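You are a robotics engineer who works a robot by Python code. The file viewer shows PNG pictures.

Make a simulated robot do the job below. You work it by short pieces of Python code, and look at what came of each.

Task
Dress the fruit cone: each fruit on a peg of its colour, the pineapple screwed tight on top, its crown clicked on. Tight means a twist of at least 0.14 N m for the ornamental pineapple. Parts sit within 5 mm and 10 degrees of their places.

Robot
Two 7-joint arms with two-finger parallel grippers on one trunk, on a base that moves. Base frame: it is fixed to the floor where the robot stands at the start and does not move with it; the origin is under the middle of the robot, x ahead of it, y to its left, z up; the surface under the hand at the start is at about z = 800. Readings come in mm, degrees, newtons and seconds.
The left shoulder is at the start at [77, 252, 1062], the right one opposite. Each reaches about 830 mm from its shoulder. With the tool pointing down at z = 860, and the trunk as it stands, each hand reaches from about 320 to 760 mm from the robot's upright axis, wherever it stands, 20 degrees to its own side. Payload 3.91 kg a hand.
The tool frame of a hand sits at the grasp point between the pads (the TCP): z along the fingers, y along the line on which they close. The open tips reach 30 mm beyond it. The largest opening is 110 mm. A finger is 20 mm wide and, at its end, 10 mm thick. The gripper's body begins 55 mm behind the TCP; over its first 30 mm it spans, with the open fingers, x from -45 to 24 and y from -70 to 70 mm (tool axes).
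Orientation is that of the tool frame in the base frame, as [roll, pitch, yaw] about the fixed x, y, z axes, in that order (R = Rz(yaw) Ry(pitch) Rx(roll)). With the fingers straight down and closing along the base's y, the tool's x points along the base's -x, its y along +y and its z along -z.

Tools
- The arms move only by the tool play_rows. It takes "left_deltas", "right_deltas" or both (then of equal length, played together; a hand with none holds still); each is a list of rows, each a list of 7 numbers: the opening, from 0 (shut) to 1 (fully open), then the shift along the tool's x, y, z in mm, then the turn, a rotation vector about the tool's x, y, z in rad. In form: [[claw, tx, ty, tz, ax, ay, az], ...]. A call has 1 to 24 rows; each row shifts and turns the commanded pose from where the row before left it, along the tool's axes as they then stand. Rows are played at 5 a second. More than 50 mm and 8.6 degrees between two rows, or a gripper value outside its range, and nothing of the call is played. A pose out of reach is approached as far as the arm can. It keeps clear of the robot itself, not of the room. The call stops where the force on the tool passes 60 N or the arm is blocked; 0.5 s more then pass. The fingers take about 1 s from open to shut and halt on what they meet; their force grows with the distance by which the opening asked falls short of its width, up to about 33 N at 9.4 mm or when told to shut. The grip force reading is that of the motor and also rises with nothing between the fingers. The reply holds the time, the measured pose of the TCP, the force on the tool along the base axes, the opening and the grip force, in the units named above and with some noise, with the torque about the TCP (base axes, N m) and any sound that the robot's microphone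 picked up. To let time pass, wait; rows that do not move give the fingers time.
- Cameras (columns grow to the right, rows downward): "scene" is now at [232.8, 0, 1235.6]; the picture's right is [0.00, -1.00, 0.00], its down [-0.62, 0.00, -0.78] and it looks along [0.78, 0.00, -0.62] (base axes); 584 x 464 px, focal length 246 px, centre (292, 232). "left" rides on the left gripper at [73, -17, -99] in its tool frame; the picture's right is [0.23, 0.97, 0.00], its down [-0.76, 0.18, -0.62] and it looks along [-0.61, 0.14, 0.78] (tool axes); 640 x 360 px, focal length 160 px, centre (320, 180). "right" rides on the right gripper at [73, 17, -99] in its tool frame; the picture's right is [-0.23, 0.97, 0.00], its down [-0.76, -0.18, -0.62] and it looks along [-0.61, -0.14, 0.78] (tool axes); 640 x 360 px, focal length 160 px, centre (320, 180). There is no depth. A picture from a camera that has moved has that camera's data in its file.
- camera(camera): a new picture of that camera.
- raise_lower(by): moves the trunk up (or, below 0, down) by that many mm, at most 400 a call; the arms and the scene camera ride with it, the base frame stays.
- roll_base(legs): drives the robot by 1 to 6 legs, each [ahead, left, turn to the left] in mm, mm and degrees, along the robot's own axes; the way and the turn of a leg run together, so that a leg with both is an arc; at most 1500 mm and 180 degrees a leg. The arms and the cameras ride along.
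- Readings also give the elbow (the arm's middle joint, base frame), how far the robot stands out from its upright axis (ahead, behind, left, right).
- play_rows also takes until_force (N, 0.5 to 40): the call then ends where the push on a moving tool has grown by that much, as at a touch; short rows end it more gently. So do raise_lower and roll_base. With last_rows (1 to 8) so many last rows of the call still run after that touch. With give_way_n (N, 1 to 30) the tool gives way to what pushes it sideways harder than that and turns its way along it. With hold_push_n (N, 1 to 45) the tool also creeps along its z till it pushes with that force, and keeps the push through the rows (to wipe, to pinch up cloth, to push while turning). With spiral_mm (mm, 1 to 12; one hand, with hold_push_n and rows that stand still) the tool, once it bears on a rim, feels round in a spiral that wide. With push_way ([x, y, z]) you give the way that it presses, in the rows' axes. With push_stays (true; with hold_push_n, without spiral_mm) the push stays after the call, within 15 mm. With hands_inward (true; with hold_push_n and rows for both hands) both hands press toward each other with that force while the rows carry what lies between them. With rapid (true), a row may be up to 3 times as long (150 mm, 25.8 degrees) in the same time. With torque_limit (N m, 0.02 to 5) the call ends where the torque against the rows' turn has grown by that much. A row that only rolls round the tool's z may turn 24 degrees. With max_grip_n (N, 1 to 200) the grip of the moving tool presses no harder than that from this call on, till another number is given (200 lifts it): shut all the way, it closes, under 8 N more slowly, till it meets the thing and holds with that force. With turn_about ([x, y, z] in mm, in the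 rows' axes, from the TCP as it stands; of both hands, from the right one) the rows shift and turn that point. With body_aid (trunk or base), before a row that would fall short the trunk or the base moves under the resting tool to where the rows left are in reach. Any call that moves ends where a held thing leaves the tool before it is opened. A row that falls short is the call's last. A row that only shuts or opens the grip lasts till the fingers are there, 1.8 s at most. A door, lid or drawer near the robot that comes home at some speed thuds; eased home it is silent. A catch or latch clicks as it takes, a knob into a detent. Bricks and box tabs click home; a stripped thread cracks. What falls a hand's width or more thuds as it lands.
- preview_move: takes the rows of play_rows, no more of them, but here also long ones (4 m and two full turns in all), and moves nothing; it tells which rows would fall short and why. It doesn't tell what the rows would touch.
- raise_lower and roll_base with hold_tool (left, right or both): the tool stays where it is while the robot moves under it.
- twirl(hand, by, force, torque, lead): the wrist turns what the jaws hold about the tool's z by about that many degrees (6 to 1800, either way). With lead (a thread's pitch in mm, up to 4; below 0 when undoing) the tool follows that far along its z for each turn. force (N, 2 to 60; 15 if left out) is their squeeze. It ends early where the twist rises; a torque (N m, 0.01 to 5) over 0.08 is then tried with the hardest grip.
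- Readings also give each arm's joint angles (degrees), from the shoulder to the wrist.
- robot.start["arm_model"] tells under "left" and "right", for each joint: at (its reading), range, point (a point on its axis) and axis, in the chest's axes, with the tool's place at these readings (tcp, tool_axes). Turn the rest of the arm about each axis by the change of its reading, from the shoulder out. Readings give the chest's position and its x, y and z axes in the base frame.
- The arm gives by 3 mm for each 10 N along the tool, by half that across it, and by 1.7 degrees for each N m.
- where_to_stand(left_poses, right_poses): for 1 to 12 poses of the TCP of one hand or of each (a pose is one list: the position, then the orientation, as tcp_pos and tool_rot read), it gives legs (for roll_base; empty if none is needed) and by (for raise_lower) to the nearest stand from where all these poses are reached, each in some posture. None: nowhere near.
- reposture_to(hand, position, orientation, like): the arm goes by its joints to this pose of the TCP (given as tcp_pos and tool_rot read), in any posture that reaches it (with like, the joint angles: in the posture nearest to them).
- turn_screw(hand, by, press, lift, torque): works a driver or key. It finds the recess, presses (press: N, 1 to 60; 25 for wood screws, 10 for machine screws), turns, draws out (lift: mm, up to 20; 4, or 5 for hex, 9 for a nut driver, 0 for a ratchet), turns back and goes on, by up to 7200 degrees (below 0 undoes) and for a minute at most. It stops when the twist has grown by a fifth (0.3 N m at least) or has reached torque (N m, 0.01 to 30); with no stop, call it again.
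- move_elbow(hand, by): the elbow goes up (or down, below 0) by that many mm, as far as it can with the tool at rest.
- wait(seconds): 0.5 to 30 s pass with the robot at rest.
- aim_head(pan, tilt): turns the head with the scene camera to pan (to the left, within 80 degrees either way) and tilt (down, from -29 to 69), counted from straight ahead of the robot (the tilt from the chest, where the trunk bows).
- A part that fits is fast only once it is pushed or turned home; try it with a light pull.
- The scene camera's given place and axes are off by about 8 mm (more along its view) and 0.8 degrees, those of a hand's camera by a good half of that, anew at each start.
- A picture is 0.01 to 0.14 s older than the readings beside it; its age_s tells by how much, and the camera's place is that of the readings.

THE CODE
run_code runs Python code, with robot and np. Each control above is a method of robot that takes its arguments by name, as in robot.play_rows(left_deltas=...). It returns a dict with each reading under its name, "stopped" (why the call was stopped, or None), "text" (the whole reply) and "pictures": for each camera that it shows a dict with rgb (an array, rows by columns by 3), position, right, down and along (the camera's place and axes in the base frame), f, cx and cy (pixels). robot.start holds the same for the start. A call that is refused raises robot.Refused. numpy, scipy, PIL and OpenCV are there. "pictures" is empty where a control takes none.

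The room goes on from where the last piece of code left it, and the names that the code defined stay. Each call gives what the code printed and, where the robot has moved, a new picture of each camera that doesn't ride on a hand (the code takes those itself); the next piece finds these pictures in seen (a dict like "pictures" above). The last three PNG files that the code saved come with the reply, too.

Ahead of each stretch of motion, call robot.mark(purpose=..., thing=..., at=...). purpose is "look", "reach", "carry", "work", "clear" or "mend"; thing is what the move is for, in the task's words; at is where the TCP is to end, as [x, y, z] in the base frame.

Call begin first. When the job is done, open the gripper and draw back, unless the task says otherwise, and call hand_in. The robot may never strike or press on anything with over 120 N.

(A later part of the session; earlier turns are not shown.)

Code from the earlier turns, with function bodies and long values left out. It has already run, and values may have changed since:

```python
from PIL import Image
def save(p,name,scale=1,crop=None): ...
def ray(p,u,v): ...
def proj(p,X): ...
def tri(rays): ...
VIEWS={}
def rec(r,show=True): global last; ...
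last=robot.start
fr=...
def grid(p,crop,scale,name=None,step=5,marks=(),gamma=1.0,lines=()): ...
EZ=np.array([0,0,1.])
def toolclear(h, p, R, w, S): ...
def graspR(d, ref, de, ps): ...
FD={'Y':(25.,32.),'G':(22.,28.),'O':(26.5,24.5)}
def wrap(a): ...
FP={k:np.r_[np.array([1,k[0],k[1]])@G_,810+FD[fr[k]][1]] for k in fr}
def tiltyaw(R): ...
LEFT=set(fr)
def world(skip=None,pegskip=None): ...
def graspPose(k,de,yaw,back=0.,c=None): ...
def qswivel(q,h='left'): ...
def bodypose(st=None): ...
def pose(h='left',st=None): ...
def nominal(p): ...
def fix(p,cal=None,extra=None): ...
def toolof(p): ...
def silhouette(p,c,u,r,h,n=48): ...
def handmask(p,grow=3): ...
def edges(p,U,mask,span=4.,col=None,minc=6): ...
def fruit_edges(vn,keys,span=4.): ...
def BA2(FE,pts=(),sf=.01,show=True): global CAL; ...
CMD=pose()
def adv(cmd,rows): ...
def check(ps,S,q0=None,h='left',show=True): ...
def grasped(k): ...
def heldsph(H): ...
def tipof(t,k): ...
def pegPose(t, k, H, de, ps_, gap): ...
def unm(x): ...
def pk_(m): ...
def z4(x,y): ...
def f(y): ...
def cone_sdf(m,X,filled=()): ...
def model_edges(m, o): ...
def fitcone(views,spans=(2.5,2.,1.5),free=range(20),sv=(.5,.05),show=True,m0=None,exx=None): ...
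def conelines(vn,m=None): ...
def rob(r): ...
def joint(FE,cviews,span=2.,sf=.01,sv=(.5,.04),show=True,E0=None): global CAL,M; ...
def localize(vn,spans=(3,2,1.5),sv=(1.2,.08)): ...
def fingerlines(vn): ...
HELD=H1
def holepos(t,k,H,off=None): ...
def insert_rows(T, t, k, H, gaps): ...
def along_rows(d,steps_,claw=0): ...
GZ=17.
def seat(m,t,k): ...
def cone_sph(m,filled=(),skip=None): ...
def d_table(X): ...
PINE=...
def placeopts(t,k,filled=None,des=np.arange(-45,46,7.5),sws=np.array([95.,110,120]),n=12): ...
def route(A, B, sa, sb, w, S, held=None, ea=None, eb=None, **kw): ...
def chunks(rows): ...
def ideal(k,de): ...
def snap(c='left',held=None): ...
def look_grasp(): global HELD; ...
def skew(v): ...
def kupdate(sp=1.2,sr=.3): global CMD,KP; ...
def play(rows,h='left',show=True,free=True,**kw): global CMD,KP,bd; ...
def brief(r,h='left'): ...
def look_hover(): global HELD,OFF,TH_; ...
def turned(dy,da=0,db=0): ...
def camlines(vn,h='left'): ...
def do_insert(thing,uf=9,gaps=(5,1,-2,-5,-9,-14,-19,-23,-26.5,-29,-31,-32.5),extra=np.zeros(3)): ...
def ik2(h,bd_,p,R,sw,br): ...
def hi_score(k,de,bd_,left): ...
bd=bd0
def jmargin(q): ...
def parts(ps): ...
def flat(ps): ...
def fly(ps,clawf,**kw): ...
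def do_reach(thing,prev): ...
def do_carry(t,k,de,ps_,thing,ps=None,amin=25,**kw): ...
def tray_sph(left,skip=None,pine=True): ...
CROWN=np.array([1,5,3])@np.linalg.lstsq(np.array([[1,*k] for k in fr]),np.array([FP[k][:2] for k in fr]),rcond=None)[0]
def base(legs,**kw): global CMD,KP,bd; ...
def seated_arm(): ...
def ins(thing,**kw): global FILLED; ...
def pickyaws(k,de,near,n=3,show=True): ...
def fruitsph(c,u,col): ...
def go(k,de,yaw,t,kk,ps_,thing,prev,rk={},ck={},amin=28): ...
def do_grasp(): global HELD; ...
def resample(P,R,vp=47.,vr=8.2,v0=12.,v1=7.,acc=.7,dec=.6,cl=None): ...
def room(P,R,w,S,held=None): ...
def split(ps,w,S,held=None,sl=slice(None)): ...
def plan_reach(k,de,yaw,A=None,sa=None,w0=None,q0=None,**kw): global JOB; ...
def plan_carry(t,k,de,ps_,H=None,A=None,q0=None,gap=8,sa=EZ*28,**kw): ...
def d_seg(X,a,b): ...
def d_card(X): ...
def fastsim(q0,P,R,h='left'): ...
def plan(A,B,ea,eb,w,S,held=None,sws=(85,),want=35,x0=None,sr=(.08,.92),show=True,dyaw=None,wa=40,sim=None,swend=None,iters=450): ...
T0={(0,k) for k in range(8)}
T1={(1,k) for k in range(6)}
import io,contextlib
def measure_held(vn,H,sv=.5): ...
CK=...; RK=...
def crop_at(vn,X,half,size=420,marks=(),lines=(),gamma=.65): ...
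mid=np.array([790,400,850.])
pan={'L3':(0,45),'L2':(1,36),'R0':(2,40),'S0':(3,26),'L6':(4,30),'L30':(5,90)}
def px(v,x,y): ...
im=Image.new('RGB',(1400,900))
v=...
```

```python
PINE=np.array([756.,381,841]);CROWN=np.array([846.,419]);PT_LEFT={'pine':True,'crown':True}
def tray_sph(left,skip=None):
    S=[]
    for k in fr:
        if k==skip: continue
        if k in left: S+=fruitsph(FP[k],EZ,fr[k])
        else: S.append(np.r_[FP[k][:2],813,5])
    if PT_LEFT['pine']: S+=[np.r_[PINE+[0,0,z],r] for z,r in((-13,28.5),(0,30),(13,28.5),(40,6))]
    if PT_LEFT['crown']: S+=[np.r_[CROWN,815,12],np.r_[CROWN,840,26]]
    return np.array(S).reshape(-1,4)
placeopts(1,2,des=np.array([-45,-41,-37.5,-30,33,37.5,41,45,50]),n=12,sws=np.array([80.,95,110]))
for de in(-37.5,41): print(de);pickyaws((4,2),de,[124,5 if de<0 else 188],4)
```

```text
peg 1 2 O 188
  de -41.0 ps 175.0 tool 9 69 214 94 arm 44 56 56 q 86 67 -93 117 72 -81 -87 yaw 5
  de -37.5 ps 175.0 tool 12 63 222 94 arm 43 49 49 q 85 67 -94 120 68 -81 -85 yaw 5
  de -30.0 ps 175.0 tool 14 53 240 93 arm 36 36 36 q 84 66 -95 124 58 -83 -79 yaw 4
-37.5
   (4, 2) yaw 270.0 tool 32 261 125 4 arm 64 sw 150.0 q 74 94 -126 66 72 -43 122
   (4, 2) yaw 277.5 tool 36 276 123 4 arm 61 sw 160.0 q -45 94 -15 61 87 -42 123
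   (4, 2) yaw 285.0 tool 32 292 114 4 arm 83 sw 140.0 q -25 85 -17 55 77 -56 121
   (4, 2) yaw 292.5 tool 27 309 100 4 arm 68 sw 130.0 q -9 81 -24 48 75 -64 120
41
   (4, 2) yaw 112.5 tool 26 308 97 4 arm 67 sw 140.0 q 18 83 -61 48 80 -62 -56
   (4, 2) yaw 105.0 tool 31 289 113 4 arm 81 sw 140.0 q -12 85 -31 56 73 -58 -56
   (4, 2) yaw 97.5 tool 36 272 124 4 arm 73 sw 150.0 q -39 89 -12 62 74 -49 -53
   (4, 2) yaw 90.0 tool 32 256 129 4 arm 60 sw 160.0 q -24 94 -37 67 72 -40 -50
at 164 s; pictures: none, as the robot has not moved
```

```python
Y=np.arange(150,280,10.);R_=graspR(EZ,np.array([1.,0,0]),np.full(len(Y),-36.),Y);p_=FP[4,2]-R_[:,:,2]*GZ
print(dict(zip(Y,np.min([toolclear('left',p_-R_[:,:,2]*s,R_,68,tray_sph(LEFT,(4,2))) for s in(0,25)],0)[:,0].round())))
RK=dict(ea=np.array([15,5,45.]),x0=np.array([70,-40,60,50,-40,20,0,0,0.]),want=33)
CK=dict(sb=tipof(1,2)[1]*3,eb=np.array([0,5,50.]),want=33,sws=(85,105))
for y in(200,240):
    plan_reach((4,2),-36,y,**RK)
    ps=plan_carry(1,2,-36,175,ideal((4,2),-36),JOB['G'],JOB['Q'][-1],dyaw=5-y,**CK)
```

```text
{np.float64(150.0): np.float64(-16.0), np.float64(160.0): np.float64(-14.0), np.float64(170.0): np.float64(-11.0), np.float64(180.0): np.float64(-8.0), np.float64(190.0): np.float64(-7.0), np.float64(200.0): np.float64(-3.0), np.float64(210.0): np.float64(-4.0), np.float64(220.0): np.float64(-0.0), np.float64(230.0): np.float64(5.0), np.float64(240.0): np.float64(13.0), np.float64(250.0): np.float64(19.0), np.float64(260.0): np.float64(25.0), np.float64(270.0): np.float64(32.0)}
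len 774 turn 91 cost 884 | tool 18 30 39 32 32 41 41 80 109 127 93 65 48 30 5 | arm 67 76 83 88 90 88 82 77 78 90 99 119 131 131 121 | self 87 reach 56 jm 11 q6 41 ztop 1053
  things 3 10 22 30 30 36 45 42 60 90 | card 99 99 99 99 99 99 99 99 99 99 | wall 57
 sim arm 60 71 83 86 94 116 144 146 160 162 151 129 end 122 self 89 jm [ 58  24   5  37  59   9 139] err 0.0 sw 78 77 87 107 124 137 134 125 q 112 121 -142 68 105 -13 -2
  rows 24 every row is in reach
len 693 turn 202 cost 1098 | tool 4 21 57 60 44 78 135 121 103 67 39 30 22 25 6 | arm 113 119 124 126 114 97 95 97 97 93 90 86 80 72 63 | self 108 reach 90 jm 7 q6 38 ztop 1047
  things 42 33 31 33 39 38 36 37 30 27 | card 86 82 79 76 74 73 72 63 61 64 | wall 235 | held 51 39 31 25 22 22 24 20 9 3
 sim arm 130 141 149 158 162 150 140 136 135 138 133 116 101 90 81 73 65 end 64 self 122 jm [63 25  9 15 60 20 89] err 0.0 sw 126 128 130 126 120 113 106 96 89 85 84 85 q 70 66 -73 126 65 -92 -82
  rows 35 seated arm 60 tool [ 13.  87. 226.  94.] q 69 66 -74 120 63 -88 -87
len 748 turn 124 cost 925 | tool 18 30 37 32 32 38 38 74 122 128 91 82 67 38 17 | arm 67 76 83 87 89 87 82 76 72 77 83 90 101 109 103 | self 87 reach 56 jm 10 q6 60 ztop 1054
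  things 3 10 23 30 29 35 38 43 47 76 | card 99 99 99 99 99 99 99 99 99 99 | wall 65
 sim arm 61 72 83 86 90 104 126 138 140 150 133 119 end 119 self 89 jm [81 31 17 37 84  8 54] err 0.0 sw 79 77 81 95 113 129 142 152 q 75 102 -129 75 47 -24 118
  rows 23 every row is in reach
len 692 turn 240 cost 1216 | tool 13 27 53 70 52 85 124 126 105 67 37 30 22 25 6 | arm 99 104 108 104 91 82 83 92 90 90 90 86 80 72 63 | self 113 reach 109 jm 7 q6 56 ztop 1050
  things 35 30 31 34 40 38 36 36 30 27 | card 78 75 72 71 70 70 70 63 61 64 | wall 245 | held 42 34 29 25 22 22 24 20 9 3
 sim arm 127 138 146 154 147 139 134 132 134 136 138 124 109 94 82 73 66 59 52 end 51 self 120 jm [96 32 21 15 78 11 58] err 0.0 sw 145 141 136 130 123 116 108 98 89 82 79 79 80 q 61 65 -62 126 63 -96 -84
  rows 39 seated arm 49 tool [ 13.  87. 226.  94.] q 59 65 -63 120 61 -92 -89
at 164 s; pictures: scene
```

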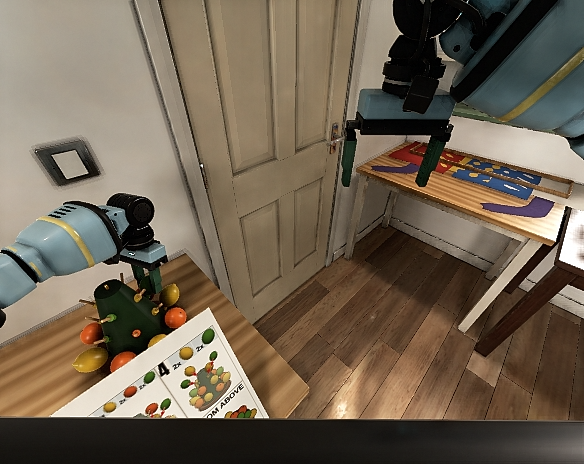

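```python
plan_reach((4,2),-36,246,**RK)
if do_reach('orange','lime') and do_grasp(): do_carry(1,2,-36,175,'orange',dyaw=wrap(tiltyaw(pegPose(1,2,HELD,-36,175,8)[1])[1]-tiltyaw(CMD[1])[1])-360,**CK)
save(VIEWS[JOB['view']],'s.png',2);PV=JOB['view']
```

```text
len 746 turn 129 cost 935 | tool 18 30 37 32 32 39 40 73 119 122 97 86 72 40 17 | arm 67 76 83 88 90 88 83 77 73 76 85 89 98 104 97 | self 87 reach 56 jm 10 q6 64 ztop 1056
  things 3 9 21 28 29 35 38 48 45 64 | card 99 99 99 99 99 99 99 99 99 99 | wall 66
 sim arm 60 71 82 86 89 99 117 137 141 147 138 121 end 117 self 89 jm [81 33 22 39 83  8 52] err 0.0 sw 78 77 83 97 114 129 143 153 q 70 100 -125 74 53 -27 119
  rows 24 every row is in reach
t 170.0 p [760.7 298.7 843. ] e -0.3 -2.5 0.4 | -0.28 0.15 0.2 F [-0.3, -0.4, 0.1] open 68.9 sw 153 q 67 100 -123 74 54 -27 120 |  
 foreseen [-1.87  0.64 18.67]
 held 72 med 0.25 c [-1.8   0.02 18.77] moved [ 0.07 -0.62  0.1 ]
t 170.9 p [760.8 299.  843. ] e -0.1 -1.3 0.3 | 0.17 -0.17 0.22 F [-0.3, -0.3, -0.7] open 48.6 sw 153 q 67 100 -123 74 52 -27 121 |  {'left_mean force': [0.09, -0.04, -0.17]}
 foreseen [-1.46 -0.03 18.62]
 held 45 med 0.12 c [-1.65  0.01 18.46] moved [-0.19 -0.34 -0.16]
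len 689 turn 246 cost 1230 | tool 15 31 52 66 50 76 119 127 111 89 47 29 22 24 6 | arm 95 100 104 101 88 80 82 92 92 92 92 88 82 74 64 | self 115 reach 107 jm 7 q6 60 ztop 1054
  things 38 31 29 31 37 38 35 36 31 27 | card 79 75 73 71 71 71 71 65 62 66 | wall 245 | held 46 36 29 24 21 21 24 21 11 3
 sim arm 125 137 146 152 143 135 131 131 133 137 136 123 109 96 85 76 69 62 55 end 54 self 120 jm [102  34  26  15  78  10  55] err 0.0 sw 146 140 134 128 121 113 106 97 88 82 80 80 81 q 62 65 -63 126 63 -96 -84
  rows 39 seated arm 51 tool [ 14.  89. 224.  95.] q 60 65 -64 120 61 -92 -89
t 175.2 p [ 740.2  -33.2 1007. ] e 0.5 0.8 -0.1 | -0.13 0.22 0.13 F [-0.2, 0.7, -0.4] open 48.6 sw 108 q 58 106 -66 123 79 -84 -2 |  
t 180.2 p [ 717.8 -300.3  964. ] e -0.3 0.4 2.2 | -0.31 -0.1 -0.01 F [-0.1, 0.2, 0.2] open 48.4 sw 81 q 62 65 -63 126 64 -96 -84 |  
 held 43 med 0.2 c [-1.54  0.16 18.58] moved [0.11 0.11 0.12]
 localize L57 151 med 0.2 shift [-0.19 -0.05 -0.57 -0.03  0.01 -0.03]
 gap 9.3 side [0.5 0.2 0.5] angle 0.3
at 180 s; pictures: scene, l.png, r.png, s.png
```

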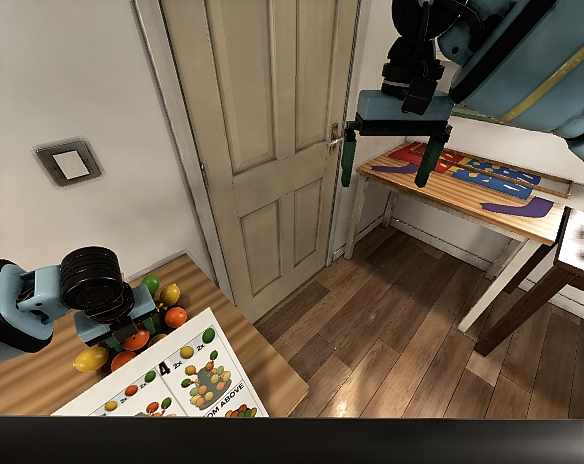

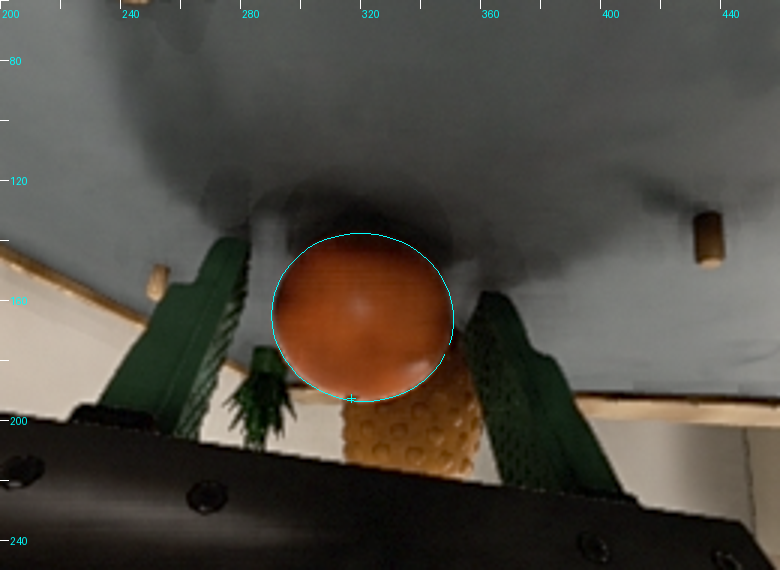

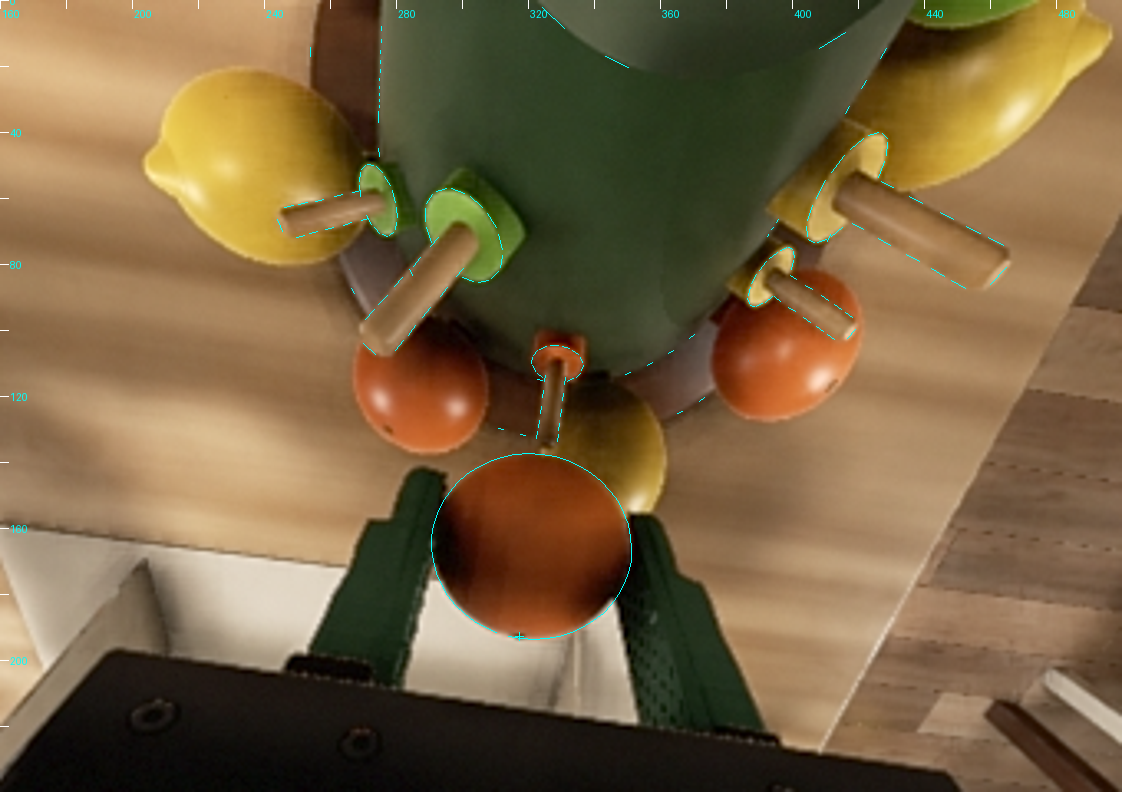

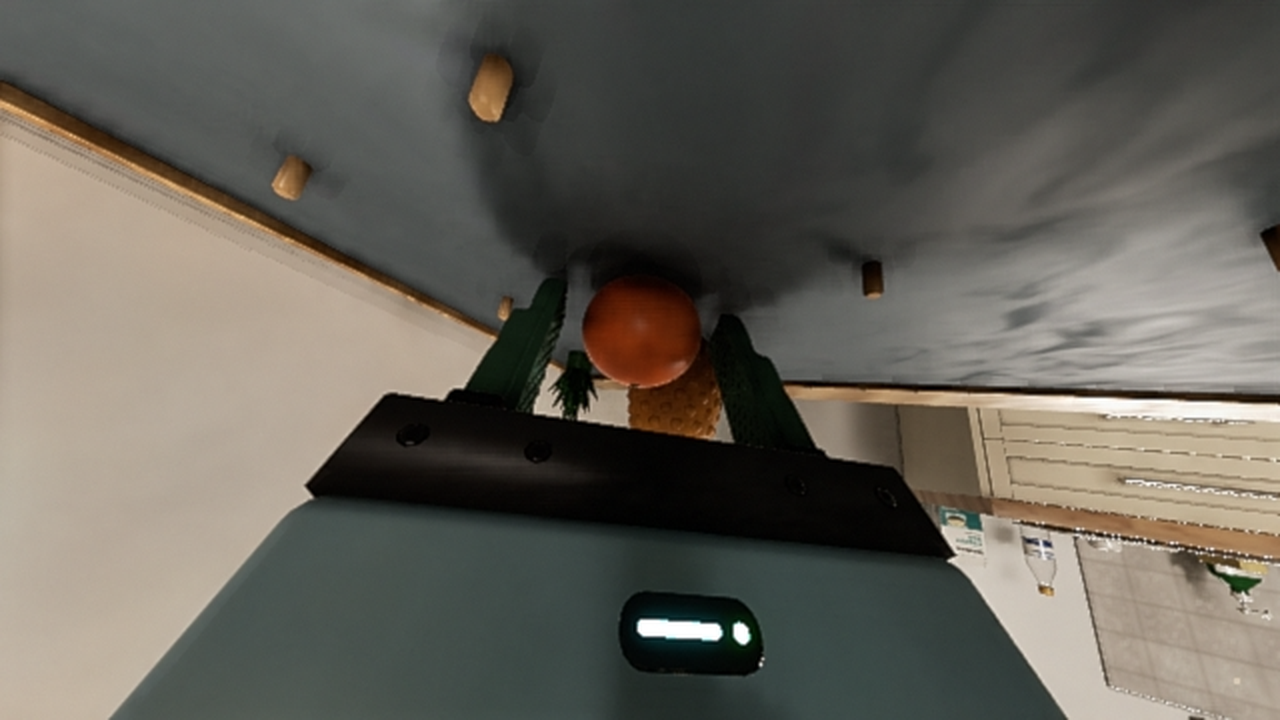

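```python
if ins('orange'):
    for k in[(1,1),(1,0)]: pickyaws(k,-34,[5,72],3)
    placeopts(1,3,des=np.array([-37.5,-34,-30]),n=3,sws=np.array([70.,80,95]))
```

```text
t 183.2 p [ 744.  -296.9  938. ] e 0.0 0.0 0.0 | -0.3 0.06 0.02 F [-4.1, -0.4, 0.5] open 48.4 sw 82 q 60 65 -64 120 61 -92 -89 | stopped in row 12 (left hand): the force on the tool changed by as much as  
 hole at -27.7 [ 0.7 -0.2  0.6] push 3.3
   (1, 1) yaw 45.0 tool 18 208 284 11 arm 39 sw 110.0 q 115 134 -132 77 101 -88 -157
   (1, 1) yaw 67.5 tool 16 229 321 11 arm 38 sw 120.0 q 109 134 -134 75 118 -78 -147
   (1, 1) yaw 60.0 tool 18 222 307 11 arm 38 sw 120.0 q 109 133 -134 75 115 -80 -151
   (1, 0) yaw 30.0 tool 16 133 271 11 arm 48 sw 140.0 q 84 115 -131 97 117 -62 -155
   (1, 0) yaw 22.5 tool 16 127 266 11 arm 44 sw 140.0 q 83 114 -129 99 113 -63 -157
   (1, 0) yaw 37.5 tool 15 140 278 11 arm 44 sw 140.0 q 86 117 -132 96 121 -62 -153
peg 1 3 Y 248
  de -37.5 ps 195.0 tool 15 84 229 94 arm 26 49 83 q 70 53 -71 107 59 -92 -15 yaw 80
  de -34.0 ps 195.0 tool 17 84 231 94 arm 27 49 82 q 72 51 -73 105 58 -96 -14 yaw 80
  de -30.0 ps 195.0 tool 18 83 233 93 arm 27 46 79 q 73 49 -74 104 57 -100 -13 yaw 80
at 183 s; pictures: scene
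```

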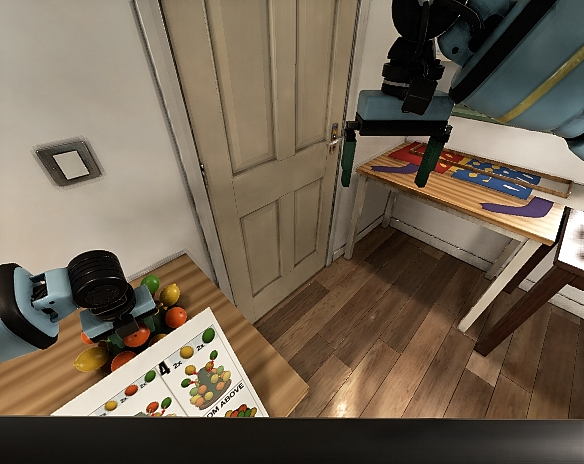

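```python
def trial(k,de,yaws,t,kk,psi,RK={},CK={}):
    for y in yaws:
        with contextlib.redirect_stdout(io.StringIO()) as f:
            plan_reach(k,de,y,**RK);G=JOB['G'];tc=toolclear('left',G[0][None],G[1][None],2*FD[fr[k]][0]+17,world(k))[0]
            ps=plan_carry(t,kk,de,psi,ideal(k,de),G,JOB['Q'][-1],**CK)
        L=f.getvalue().split('\n');print('YAW',y,'grasp room',tc.round())
        for l in L:
            if l.startswith('len'): print('  ',l.split('| arm')[0])
            elif 'sim arm' in l:
                a=[int(x) for x in l.split('sim arm')[1].split('end')[0].split()];print('     arm min',min(a),'jm'+l.split('jm')[1])
            elif 'rows' in l: print('   ',l)
RK=dict(ea=np.array([0,5,45.]),want=34);CK=dict(sb=tipof(1,3)[1]*4,eb=np.array([0,-5,55.]),want=34,sws=(80,100),x0=np.array([40,0,90,40,0,200,0,0,0.]))
trial((1,1),-34,(75,105,135),1,3,192,RK,CK)
```

```text
YAW 75 grasp room [ 14. 233. 342.  11.]
   len 604 turn 85 cost 704 | tool 15 24 29 33 58 72 65 59 74 70 62 44 30 30 16 
     arm min 53 jm [80 20  2 15 13 17 14] err 0.0 sw 80 87 114 133 143 149 150 q 90 122 -144 75 150 -63 -157
      rows 20 every row is in reach
   len 711 turn 56 cost 779 | tool 26 39 33 52 70 59 60 54 46 35 34 32 26 19 10 
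     arm min 18 jm [84 20  7 14 14  0 15] err 0.0 sw 149 144 135 119 67 60 63 q 61 43 -53 104 52 -110 -22
      rows 20 seated arm 16 tool [ 17. 108. 228.  95.] q 58 46 -53 104 51 -106 -24
YAW 105 grasp room [ 13. 212. 380.  11.]
   len 606 turn 112 cost 769 | tool 15 25 30 33 43 73 64 54 53 67 38 51 31 29 16 
     arm min 53 jm [76 11  4 15  8 18 32] err 0.0 sw 80 96 123 139 143 143 144 q 93 134 -143 80 154 -55 -139
      rows 21 every row is in reach
   len 727 turn 63 cost 809 | tool 27 34 32 44 76 66 71 72 45 35 50 31 25 19 10 
     arm min 120 jm [12  0  7 14  9 57 34] err 0.0 sw 145 145 140 131 135 135 132 q -53 146 35 104 93 -57 -6
      rows 21 seated arm 117 tool [ 17. 108. 228.  95.] q -55 144 33 104 90 -54 -6
YAW 135 grasp room [ 10. 187. 392.  11.]
   len 633 turn 139 cost 870 | tool 15 25 40 33 42 75 67 53 40 54 42 40 29 24 14 
     arm min 53 jm [76  0  5 15  4 17 50] err 0.0 sw 80 84 103 121 132 137 139 140 140 q 93 144 -141 90 159 -39 -121
      rows 27 every row is in reach
   len 733 turn 82 cost 849 | tool 27 37 33 56 68 74 82 83 37 36 47 31 25 19 10 
     arm min 120 jm [13  0  7 14  4 57 52] err 0.0 sw 144 150 150 151 150 135 133 q -53 147 35 104 93 -57 -6
      rows 21 seated arm 117 tool [ 17. 108. 228.  95.] q -55 144 32 104 90 -54 -6
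at 183 s; pictures: scene
```

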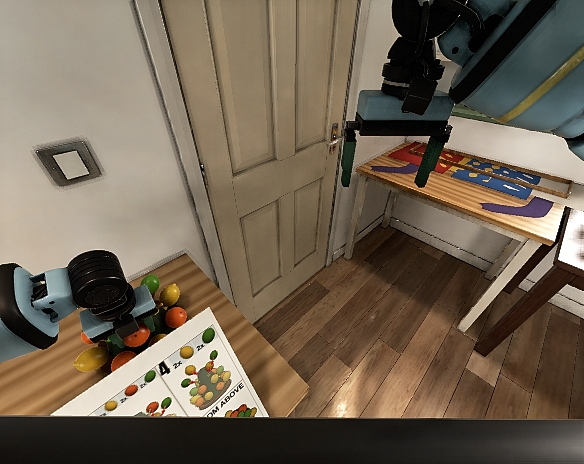

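```python
for k in[(1,1),(1,0)]: pickyaws(k,34,[100,241],3)
trial((1,1),34,(165,195),1,3,350,RK,CK);trial((1,0),34,(165,),1,3,350,RK,CK)
```

```text
(1, 1) yaw 150.0 tool 11 136 292 11 arm 76 sw 160.0 q 48 108 -111 104 90 -51 -2
   (1, 1) yaw 240.0 tool 18 191 307 11 arm 38 sw 120.0 q 109 133 -134 75 115 -80 29
   (1, 1) yaw 232.5 tool 13 189 295 11 arm 37 sw 120.0 q 109 131 -135 76 112 -81 25
   (1, 0) yaw 180.0 tool 22 94 265 11 arm 84 sw 150.0 q 56 107 -111 104 107 -57 15
   (1, 0) yaw 187.5 tool 21 96 263 11 arm 84 sw 150.0 q 60 107 -114 102 113 -56 16
   (1, 0) yaw 195.0 tool 19 98 264 11 arm 84 sw 150.0 q 63 108 -118 100 117 -56 17
YAW 165 grasp room [  6. 168. 286.  11.]
   len 591 turn 162 cost 911 | tool 15 24 35 34 33 47 72 68 71 74 80 61 35 24 16 
     arm min 53 jm [103  28  36  13  58  11  84] err 0.0 sw 80 79 83 94 108 119 132 144 154 162 q 46 107 -111 97 106 -50 -4
      rows 30 every row is in reach
   len 709 turn 85 cost 827 | tool 27 33 34 49 65 53 57 57 56 39 34 35 23 19 10 
     arm min 35 jm [100  24  37  12  57   0  32] err 0.0 sw 157 141 126 103 73 65 67 q 68 41 -59 94 64 -112 139
      rows 20 seated arm 31 tool [ 15. 128. 204.  96.] q 65 44 -59 93 63 -108 136
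YAW 195 grasp room [  8. 179. 276.  11.]
   len 598 turn 191 cost 999 | tool 15 26 42 33 39 67 60 61 71 73 78 52 31 29 16 
     arm min 53 jm [103  30  28  14  28  10  84] err 0.0 sw 80 79 84 95 109 119 131 141 151 160 167 q 49 106 -118 86 135 -53 -7
      rows 33 every row is in reach
   len 703 turn 61 cost 775 | tool 27 32 33 40 62 61 63 60 55 41 33 36 24 18 10 
     arm min 28 jm [90 25 31 12 30  0 29] err 0.0 sw 162 148 135 108 65 66 67 q 69 41 -60 94 65 -111 139
      rows 20 seated arm 32 tool [ 15. 128. 204.  96.] q 66 44 -60 93 64 -107 136
YAW 165 grasp room [ 20.  93. 288.  11.]
   len 468 turn 162 cost 813 | tool 15 25 30 32 35 45 45 51 64 68 77 77 58 36 16 
     arm min 53 jm [104  35  50  11  62  13  84] err 0.0 sw 81 80 87 97 108 116 126 137 146 153 q 39 105 -96 109 99 -54 14
      rows 29 every row is in reach
   len 605 turn 85 cost 713 | tool 27 47 48 32 44 52 52 48 39 36 33 37 26 18 10 
     arm min 46 jm [95 34 51 17 58  4 30] err 0.0 sw 144 124 101 77 71 72 q 73 43 -66 94 69 -108 141
      rows 18 seated arm 41 tool [ 15. 128. 204.  96.] q 70 46 -66 93 67 -104 138
at 183 s; pictures: scene
```

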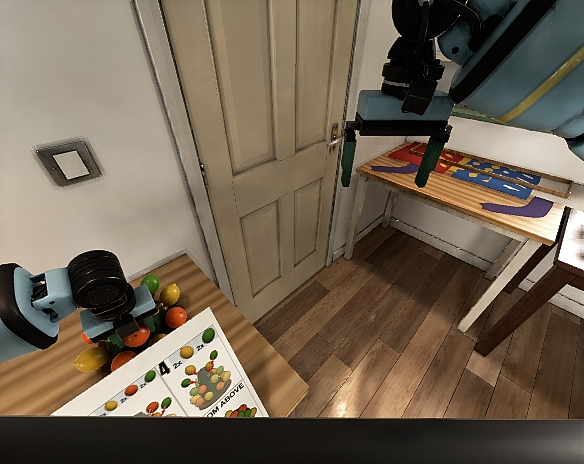

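```python
def qat(sw):
    p,R=pose();q,E,W,Sh,cs=ik2('left',bd,p,R,np.array(float(sw)),-1);return q,E
for sw in(82,100,110): print(sw,*qat(sw))
q1=qat(105)[0]
trial((1,1),-34,(75,),1,3,192,dict(RK,q0=q1),CK);trial((1,0),-34,(45,),1,3,192,dict(RK,q0=q1),CK);trial((1,0),34,(165,),1,3,350,dict(RK,q0=q1),CK)
```

```text
82 [ 59.15  64.49 -62.74 119.75  61.16 -91.86 -89.33] [ 667.17   -6.02 1144.3 ]
100 [  95.3    66.06 -105.76  119.75   68.65  -77.29  -82.51] [ 690.64  -17.92 1221.57]
110 [ 112.52   62.33 -126.82  119.75   72.25  -68.88  -79.39] [ 698.83  -34.39 1263.16]
YAW 75 grasp room [ 14. 233. 342.  11.]
   len 604 turn 85 cost 704 | tool 15 24 29 33 58 72 65 59 74 70 62 44 30 30 16 
     arm min 87 jm [49  3 21 15 56 20 33] err 0.0 sw 102 97 92 94 98 99 100 q 120 143 -125 75 105 -88 -138
      rows 20 every row is in reach
   len 711 turn 56 cost 779 | tool 26 39 33 52 70 59 60 54 46 35 34 32 26 19 10 
     arm min 96 jm [51  2 24 14 57 24 35] err 0.0 sw 99 97 93 93 97 102 105 q 105 47 -112 104 78 -79 -8
      rows 20 seated arm 96 tool [ 17. 108. 228.  95.] q 103 50 -114 104 75 -76 -9
YAW 45 grasp room [ 11. 147. 298.  11.]
   len 501 turn 59 cost 561 | tool 15 25 30 33 40 63 82 79 77 81 73 43 31 28 16 
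     arm min 79 jm [56 13 13 15 59 26 30] err 0.0 sw 101 95 96 102 108 110 q 112 133 -134 95 102 -81 -141
      rows 18 every row is in reach
   len 612 turn 59 cost 680 | tool 27 45 70 67 46 46 44 42 35 35 40 29 24 19 10 
     arm min 71 jm [56 11 16 15 59 30 31] err 0.0 sw 106 98 96 99 105 108 q 109 46 -117 104 80 -77 -7
      rows 18 seated arm 99 tool [ 17. 108. 228.  95.] q 107 49 -119 104 77 -74 -9
YAW 165 grasp room [ 20.  93. 288.  11.]
   len 468 turn 162 cost 813 | tool 15 25 30 32 35 45 45 51 64 68 77 77 58 36 16 
     arm min 68 jm [56 27  9 11 79 20 92] err 0.0 sw 103 99 97 97 98 100 102 106 113 119 q 105 119 -138 109 80 -82 14
      rows 29 every row is in reach
   len 605 turn 85 cost 713 | tool 27 47 48 32 44 52 52 48 39 36 33 37 26 18 10 
     arm min 69 jm [53 23 13 17 64 22 27] err 0.0 sw 109 100 99 103 109 112 q 111 41 -121 94 96 -78 145
      rows 18 seated arm 95 tool [ 15. 128. 204.  96.] q 109 44 -122 93 94 -75 143
at 183 s; pictures: scene
```

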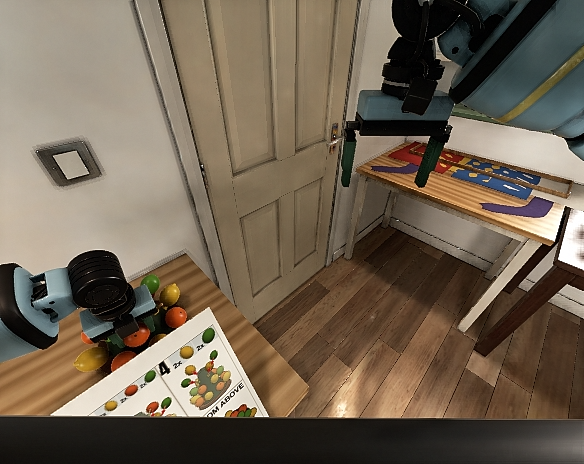

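```python
robot.mark(purpose='clear',thing='orange',at=CMD[0].round().tolist())
play([[(2*FD['O'][0]+8)/110,0,0,0,0,0,0]],show=False)
r=rec(robot.move_elbow(hand='left',by=70),False);bd=bodypose();brief(r);print(r['left_elbow'])
def do_reach(thing,prev):
    if last['left_grip_force']>5:
        robot.mark(purpose='clear',thing=prev,at=CMD[0].round().tolist());play([[JOB['w0']/110,0,0,0,0,0,0]],show=False)
    robot.mark(purpose='reach',thing=thing,at=JOB['G'][0].round().tolist())
    if not fly(JOB['ps'],JOB['clawf']): return False
    look_grasp();return np.abs(HELD['c']-[0,0,GZ]).max()<6
RK['w0']=2*FD['O'][0]+8
trial((1,0),-34,(30,),1,3,192,RK,CK)
```

```text
t 185.8 p [ 743.1 -297.2  937.1] e -0.5 -0.2 -0.8 | -0.06 -0.03 -0.02 F [-0.2, 0.7, 0.1] open 60.3 sw 97 q 90 66 -100 120 68 -80 -83 |  
[688.4, -16.7, 1210.7]
YAW 30 grasp room [ 15. 133. 284.  11.]
   len 491 turn 50 cost 536 | tool 15 25 29 33 40 61 86 84 82 82 78 48 32 28 16 
     arm min 88 jm [73 25 13 15 51 29 19] err 0.0 sw 95 94 104 116 127 132 q 93 119 -133 97 112 -67 -152
      rows 17 every row is in reach
   len 611 turn 67 cost 690 | tool 27 48 68 77 53 52 48 44 34 35 40 30 24 19 10 
     arm min 88 jm [72 22 17 15 52 24 20] err 0.0 sw 124 112 100 92 92 94 q 94 49 -97 104 72 -88 -10
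      rows 18 seated arm 84 tool [ 17. 108. 228.  95.] q 92 52 -99 104 69 -84 -12
at 186 s; pictures: scene
```

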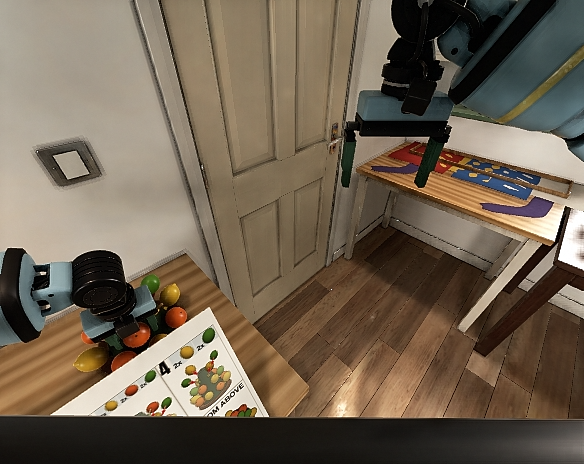

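```python
if do_reach('lemon','orange') and do_grasp(): do_carry(1,3,-34,192,'lemon',**CK)
```

```text
t 189.6 p [549.6  96.5 848.6] e -0.0 0.1 -1.2 | 0.03 0.17 -0.24 F [0.0, -0.1, -0.4] open 66.2 sw 131 q 94 119 -134 97 111 -68 -152 |  
 foreseen [-0.7   0.34 15.94]
 held 60 med 0.19 c [-1.05  0.46 15.69] moved [-0.36  0.12 -0.25]
t 190.6 p [549.9  96.4 848.4] e 0.2 0.0 -1.0 | 0.05 0.11 -0.21 F [0.6, -0.2, 0.7] open 46.0 sw 131 q 94 119 -134 97 111 -68 -152 |  {'left_mean force': [-0.09, -0.14, -0.28]}
 foreseen [-1.28  0.29 15.59]
 held 32 med 0.1 c [-1.22  0.09 15.65] moved [ 0.06 -0.26  0.06]
len 611 turn 68 cost 689 | tool 28 49 68 78 56 54 49 44 34 36 41 29 24 19 10 | arm 102 95 78 57 43 44 51 57 60 67 70 71 70 65 56 | self 97 reach 187 jm 4 q6 91 ztop 1019
  things 82 55 36 35 44 28 31 36 34 29 | card 49 45 42 41 48 64 77 81 84 88 | wall 240 | held 96 69 45 36 42 34 21 20 14 6
 sim arm 122 115 90 87 102 100 100 99 92 end 90 self 103 jm [71 22 17 15 53 25 20] err 0.0 sw 123 111 100 92 93 95 q 95 49 -98 105 72 -87 -10
  rows 18 seated arm 85 tool [ 15. 109. 227.  94.] q 93 52 -100 104 70 -83 -12
t 194.6 p [ 779.9 -384.9  963.9] e 1.1 1.0 0.4 | -0.28 -0.17 -0.1 F [-0.2, 0.7, -0.3] open 46.0 sw 95 q 95 50 -98 105 72 -87 -10 |  
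 held 38 med 0.08 c [-1.07  0.   15.75] moved [ 0.14 -0.09  0.1 ]
 localize L60 86 med 0.16 shift [-0.1   0.03 -0.64  0.    0.02 -0.01]
 gap 6.7 side [0.8 0.1 0.4] angle 0.3
at 195 s; pictures: scene, l.png, r.png
```

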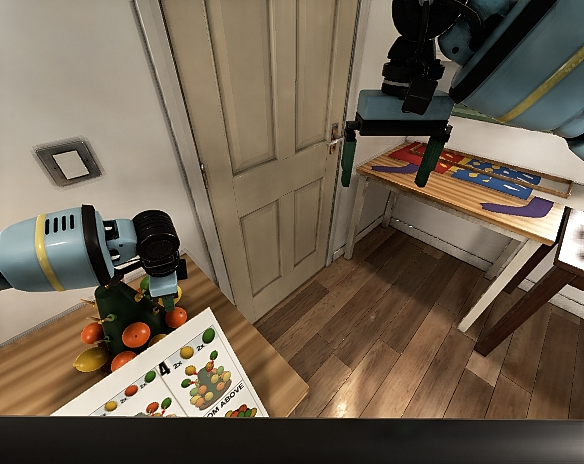

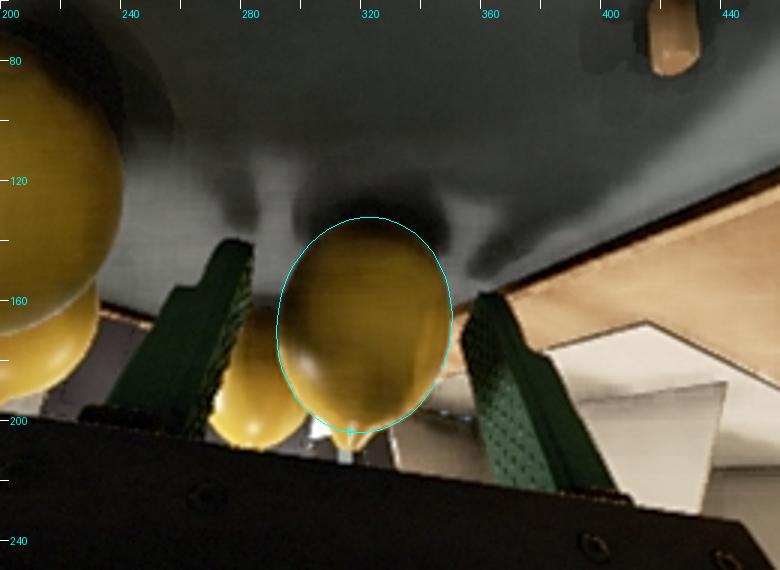

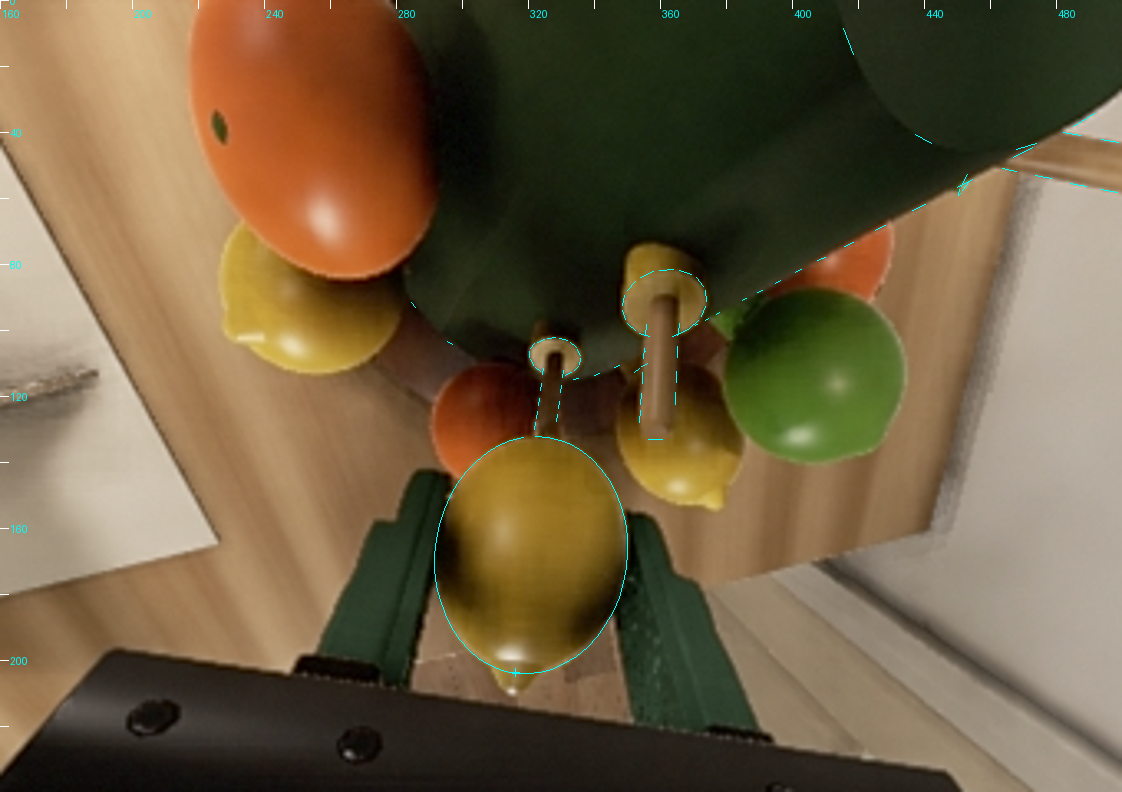

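```python
if ins('lemon'):
    for k in[(0,0),(0,1),(1,1)]: pickyaws(k,24,[77,77],2)
    pickyaws((0,2),34,[77,132],3)
    RK=dict(ea=np.array([0,-3,50.]),want=36,x0=np.array([20,0,130,40,0,100,0,0,0.]));CK=dict(sb=tipof(1,0)[1]*6,want=36)
    trial((0,0),24,(120,150),1,0,10,RK,CK)
```

```text
t 197.1 p [ 789.  -362.8  939.7] e -0.0 -3.3 4.1 | -0.56 -0.18 -0.22 F [-2.3, -4.8, 6.0] open 46.0 sw 96 q 92 52 -99 104 69 -83 -12 |  
 hole at -27.2 [ 1.1 -0.2  0.2] push 8.0
   (0, 0) yaw 180.0 tool 21 58 385 12 arm 57 sw 160.0 q 60 117 -126 122 84 -38 30
   (0, 0) yaw 172.5 tool 21 52 388 12 arm 55 sw 160.0 q 59 116 -125 124 78 -40 30
   (0, 1) yaw 127.5 tool 13 79 426 12 arm 40 sw 170.0 q 59 120 -134 122 46 -38 9
   (0, 1) yaw 172.5 tool 14 139 386 12 arm 48 sw 170.0 q 56 118 -130 111 96 -32 4
   (1, 1) yaw 105.0 tool 16 75 372 12 arm 62 sw 160.0 q 60 118 -125 118 45 -42 -12
   (1, 1) yaw 97.5 tool 15 72 380 12 arm 57 sw 160.0 q 62 119 -128 120 38 -42 -15
   (0, 2) yaw 157.5 tool 16 194 366 7 arm 28 sw 130.0 q 98 137 -137 96 70 -73 -19
   (0, 2) yaw 165.0 tool 16 210 357 7 arm 30 sw 130.0 q 99 136 -137 93 75 -74 -17
   (0, 2) yaw 150.0 tool 10 178 376 7 arm 24 sw 130.0 q 98 139 -137 99 64 -72 -22
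YAW 120 grasp room [ 40.  -6. 440.  12.]
   len 671 turn 63 cost 802 | tool 11 26 26 37 34 42 68 56 41 26 20 10 0 -12 -16 
     arm min 12 jm [ 68  12   2   0  73  24 145] err 0.0 sw 95 91 89 96 106 118 125 134 140 q 89 128 -145 135 39 -68 1
      rows 27 every row is in reach
   len 514 turn 61 cost 583 | tool -2 3 7 18 24 39 55 79 89 90 59 55 46 30 12 
     arm min 20 jm [75 11  6  3 50 40 99] err 0.0 sw 135 127 116 105 100 102 q 93 78 -99 82 113 -72 -71
      rows 18 seated arm 93 tool [ 20. 235.  89.  95.] q 91 76 -100 83 113 -68 -69
YAW 150 grasp room [ 26.  24. 414.  12.]
   len 657 turn 90 cost 820 | tool 11 27 25 33 48 41 43 56 53 48 45 36 28 17 11 
     arm min 26 jm [ 71  18  11   9  69  24 152] err 0.0 sw 95 91 91 101 115 128 137 145 q 79 123 -136 129 60 -58 19
      rows 23 every row is in reach
   len 508 turn 85 cost 626 | tool 19 23 32 40 51 60 66 74 85 77 53 54 44 30 12 
     arm min 32 jm [75 16 14 10 50 40 99] err 0.0 sw 143 133 119 107 101 101 q 93 78 -99 82 113 -72 -71
      rows 16 seated arm 93 tool [ 20. 235.  89.  95.] q 91 76 -100 83 113 -68 -69
at 197 s; pictures: scene
```

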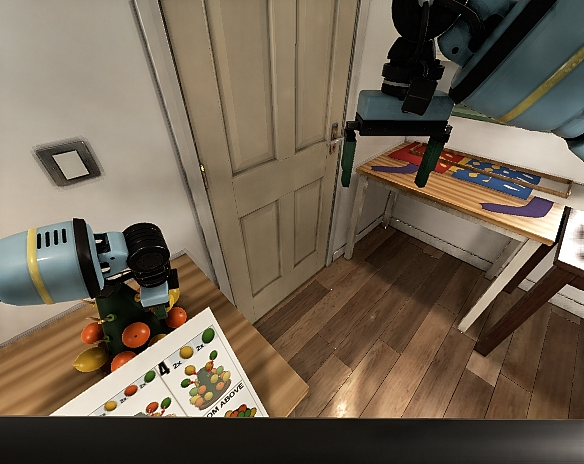

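```python
def relief():
    d=tipof(*JOB['peg'])[1];return max(float((pose()[0]-CMD[0])@d)-1,0)*d
def do_reach(thing,prev):
    if last['left_grip_force']>5:
        robot.mark(purpose='clear',thing=prev,at=CMD[0].round().tolist());play([[JOB['w0']/110,*map(float,CMD[1].T@relief()),0,0,0]],show=False,free=False)
    robot.mark(purpose='reach',thing=thing,at=JOB['G'][0].round().tolist())
    if not fly(JOB['ps'],JOB['clawf']): return False
    look_grasp();return np.abs(HELD['c']-[0,0,GZ]).max()<6
RK['A']=(CMD[0]+relief(),CMD[1])
trial((0,0),22,(180,),1,0,10,RK,CK);trial((0,1),22,(135,165),1,0,10,RK,CK)
```

```text
YAW 180 grasp room [ 20.  61. 402.  12.]
   len 662 turn 109 cost 839 | tool 13 28 28 31 48 40 39 49 57 46 35 37 40 37 15 
     arm min 68 jm [ 72  12  11  15  67  22 145] err 0.0 sw 95 92 90 96 106 119 132 138 q 85 131 -135 123 76 -56 27
      rows 22 every row is in reach
   len 505 turn 108 cost 670 | tool 27 42 46 39 41 58 70 78 87 73 53 55 45 30 12 
     arm min 64 jm [70 11 15 15 47 40 97] err 0.0 sw 131 118 110 104 101 103 q 97 78 -104 81 117 -71 -74
      rows 18 seated arm 95 tool [ 20. 236.  86.  95.] q 95 76 -105 83 117 -66 -72
YAW 135 grasp room [ 13. 100. 427.  12.]
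   len 726 turn 76 cost 841 | tool 13 28 27 33 46 41 44 67 58 47 42 43 35 23 15 
     arm min 78 jm [ 70   3   9  14  62  22 149] err 0.0 sw 94 90 90 97 108 122 132 135 q 89 141 -138 121 55 -60 -16
      rows 23 every row is in reach
   len 576 turn 73 cost 657 | tool 27 34 34 41 48 44 44 66 96 105 82 63 54 32 12 
     arm min 94 jm [75  2 12 15 48 39 98] err 0.0 sw 134 124 112 105 101 102 q 93 78 -99 81 116 -72 -73
      rows 17 seated arm 93 tool [ 20. 236.  86.  95.] q 91 76 -100 83 115 -67 -71
YAW 165 grasp room [ 15. 133. 406.  12.]
   len 735 turn 93 cost 875 | tool 13 28 26 32 38 36 35 78 81 66 42 49 49 30 15 
     arm min 88 jm [ 69   2  13  15  66  18 160] err 0.0 sw 94 91 90 94 103 114 122 125 q 96 144 -134 113 70 -68 -4
      rows 23 every row is in reach
   len 574 turn 95 cost 695 | tool 27 34 35 37 58 60 63 76 100 109 78 63 53 32 12 
     arm min 94 jm [66  0 16 19 46 36 97] err 0.0 sw 124 114 105 101 102 104 q 100 78 -108 81 118 -70 -74
      rows 17 seated arm 97 tool [ 20. 236.  86.  95.] q 98 76 -109 83 118 -65 -72
at 197 s; pictures: scene
```

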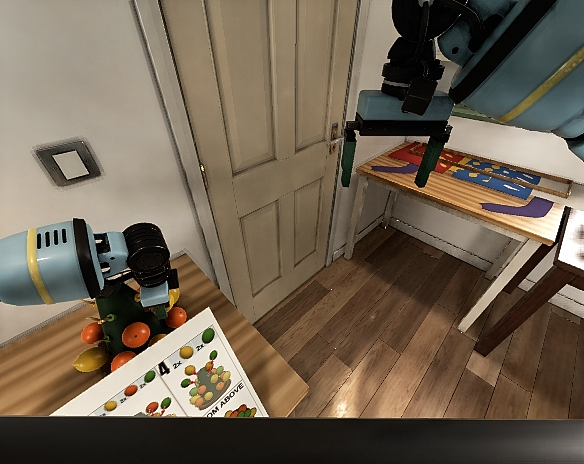

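```python
bd0=bd;ks=sorted(LEFT);print('      ',*[f'{k[0]}{k[1]}{fr[k]}' for k in ks])
for dy in(12,20):
    for de in(-37.5,-22,22,34): print(dy,'%5.1f'%de,*['%3d'%hi_score(k,de,turned(dy),LEFT) for k in ks])
for dy in(12,20):
    bd=turned(dy);print('TURN',dy)
    for k in range(4): placeopts(2,k,T0|T1|{(2,j) for j in range(4)},des=np.array([-45,-37.5,-22.5,22.5,37.5]),n=3,sws=np.array([85.,95,110]))
    placeopts(1,1,T0|T1,des=np.array([22.5,30,37.5]),n=2,sws=np.array([85.,95,110]))
bd=bd0
```

```text
00Y 01Y 02G 11Y 21G 30G
12 -37.5  46  37  41  44  58  97
12 -22.0  60  62  49  74  73 112
12  22.0  66  66  66  84  99 112
12  34.0  66  33  78  58 103 104
20 -37.5  51  38  45  54  63 104
20 -22.0  72  64  69  77  83 111
20  22.0  66  66  79  91 112 114
20  34.0  66  39  81  63  95 106
TURN 12
peg 2 0 Y 68
  de -45.0 ps 180.0 tool 27 206 109 163 arm 77 99 107 q 99 54 -96 87 89 -82 124 yaw 248
  de -37.5 ps 180.0 tool 26 211 101 162 arm 78 102 102 q 98 56 -95 85 96 -78 118 yaw 248
  de 37.5 ps 0.0 tool 26 201 110 162 arm 78 102 102 q 98 56 -95 85 96 -78 -62 yaw 68
peg 2 1 G 158
  de -45.0 ps 180.0 tool 23 88 184 160 arm 74 91 91 q 99 56 -97 106 87 -82 -129 yaw 338
  de -37.5 ps 180.0 tool 22 80 198 159 arm 72 72 72 q 99 59 -98 112 79 -77 -125 yaw 338
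  de 37.5 ps 5.0 tool 21 62 224 157 arm 72 73 73 q 99 61 -98 112 81 -74 57 yaw 162
peg 2 2 Y 248
  de -45.0 ps 180.0 tool 27 112 204 163 arm 77 99 103 q 99 40 -97 90 89 -82 -40 yaw 68
  de -37.5 ps 180.0 tool 26 107 209 162 arm 60 81 98 q 99 37 -97 89 84 -88 -36 yaw 68
  de 37.5 ps 0.0 tool 26 117 199 162 arm 60 81 85 q 99 37 -97 89 84 -88 144 yaw 248
peg 2 3 G 338
  de -45.0 ps 180.0 tool 23 189 85 160 arm 80 98 101 q 98 38 -96 69 91 -82 32 yaw 158
  de -37.5 ps 180.0 tool 22 205 72 159 arm 62 77 94 q 98 33 -95 59 95 -89 27 yaw 158
  de 37.5 ps 25.0 tool 16 231 47 149 arm 37 51 72 q 97 26 -96 55 83 -98 -131 yaw 357
peg 1 1 G 128
  de 22.5 ps 355.0 tool 18 92 216 94 arm 40 61 61 q 75 72 -85 116 65 -55 16 yaw 124
  de 30.0 ps 0.0 tool 17 92 207 97 arm 56 74 74 q 82 69 -89 111 73 -62 17 yaw 128
TURN 20
peg 2 0 Y 68
  de -45.0 ps 180.0 tool 27 206 109 163 arm 74 98 104 q 99 41 -96 76 90 -82 119 yaw 248
  de -37.5 ps 180.0 tool 26 211 101 162 arm 74 97 105 q 98 42 -96 74 97 -79 114 yaw 248
  de 37.5 ps 0.0 tool 26 201 110 162 arm 74 97 105 q 98 42 -96 74 97 -79 -66 yaw 68
peg 2 1 G 158
  de -45.0 ps 180.0 tool 23 88 184 160 arm 69 99 105 q 99 44 -97 97 88 -82 -133 yaw 338
  de -37.5 ps 180.0 tool 22 80 198 159 arm 69 97 97 q 99 47 -98 104 81 -77 -129 yaw 338
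  de 37.5 ps 5.0 tool 21 62 224 157 arm 70 98 93 q 99 48 -98 103 83 -74 53 yaw 162
peg 2 2 Y 248
  de -45.0 ps 180.0 tool 27 112 204 163 arm 75 88 85 q 99 28 -97 79 90 -82 -45 yaw 68
  de -37.5 ps 180.0 tool 26 107 209 162 arm 63 82 80 q 99 24 -97 78 85 -88 -42 yaw 68
  de 37.5 ps 0.0 tool 26 117 199 162 arm 63 82 80 q 99 24 -97 78 85 -88 138 yaw 248
peg 2 3 G 338
  de -45.0 ps 180.0 tool 23 189 85 160 arm 77 81 78 q 98 23 -96 55 92 -83 25 yaw 158
  de -37.5 ps 185.0 tool 21 200 77 157 arm 41 41 41 q 97 15 -96 40 92 -91 22 yaw 162
  de 37.5 ps 5.0 tool 21 227 40 157 arm 41 41 39 q 97 15 -96 40 92 -91 -158 yaw 342
peg 1 1 G 128
  de 22.5 ps 355.0 tool 18 92 216 94 arm 35 57 64 q 86 60 -94 108 68 -55 12 yaw 124
  de 30.0 ps 0.0 tool 17 92 207 97 arm 49 72 75 q 88 56 -95 104 76 -62 13 yaw 128
at 197 s; pictures: none, as the robot has not moved
```

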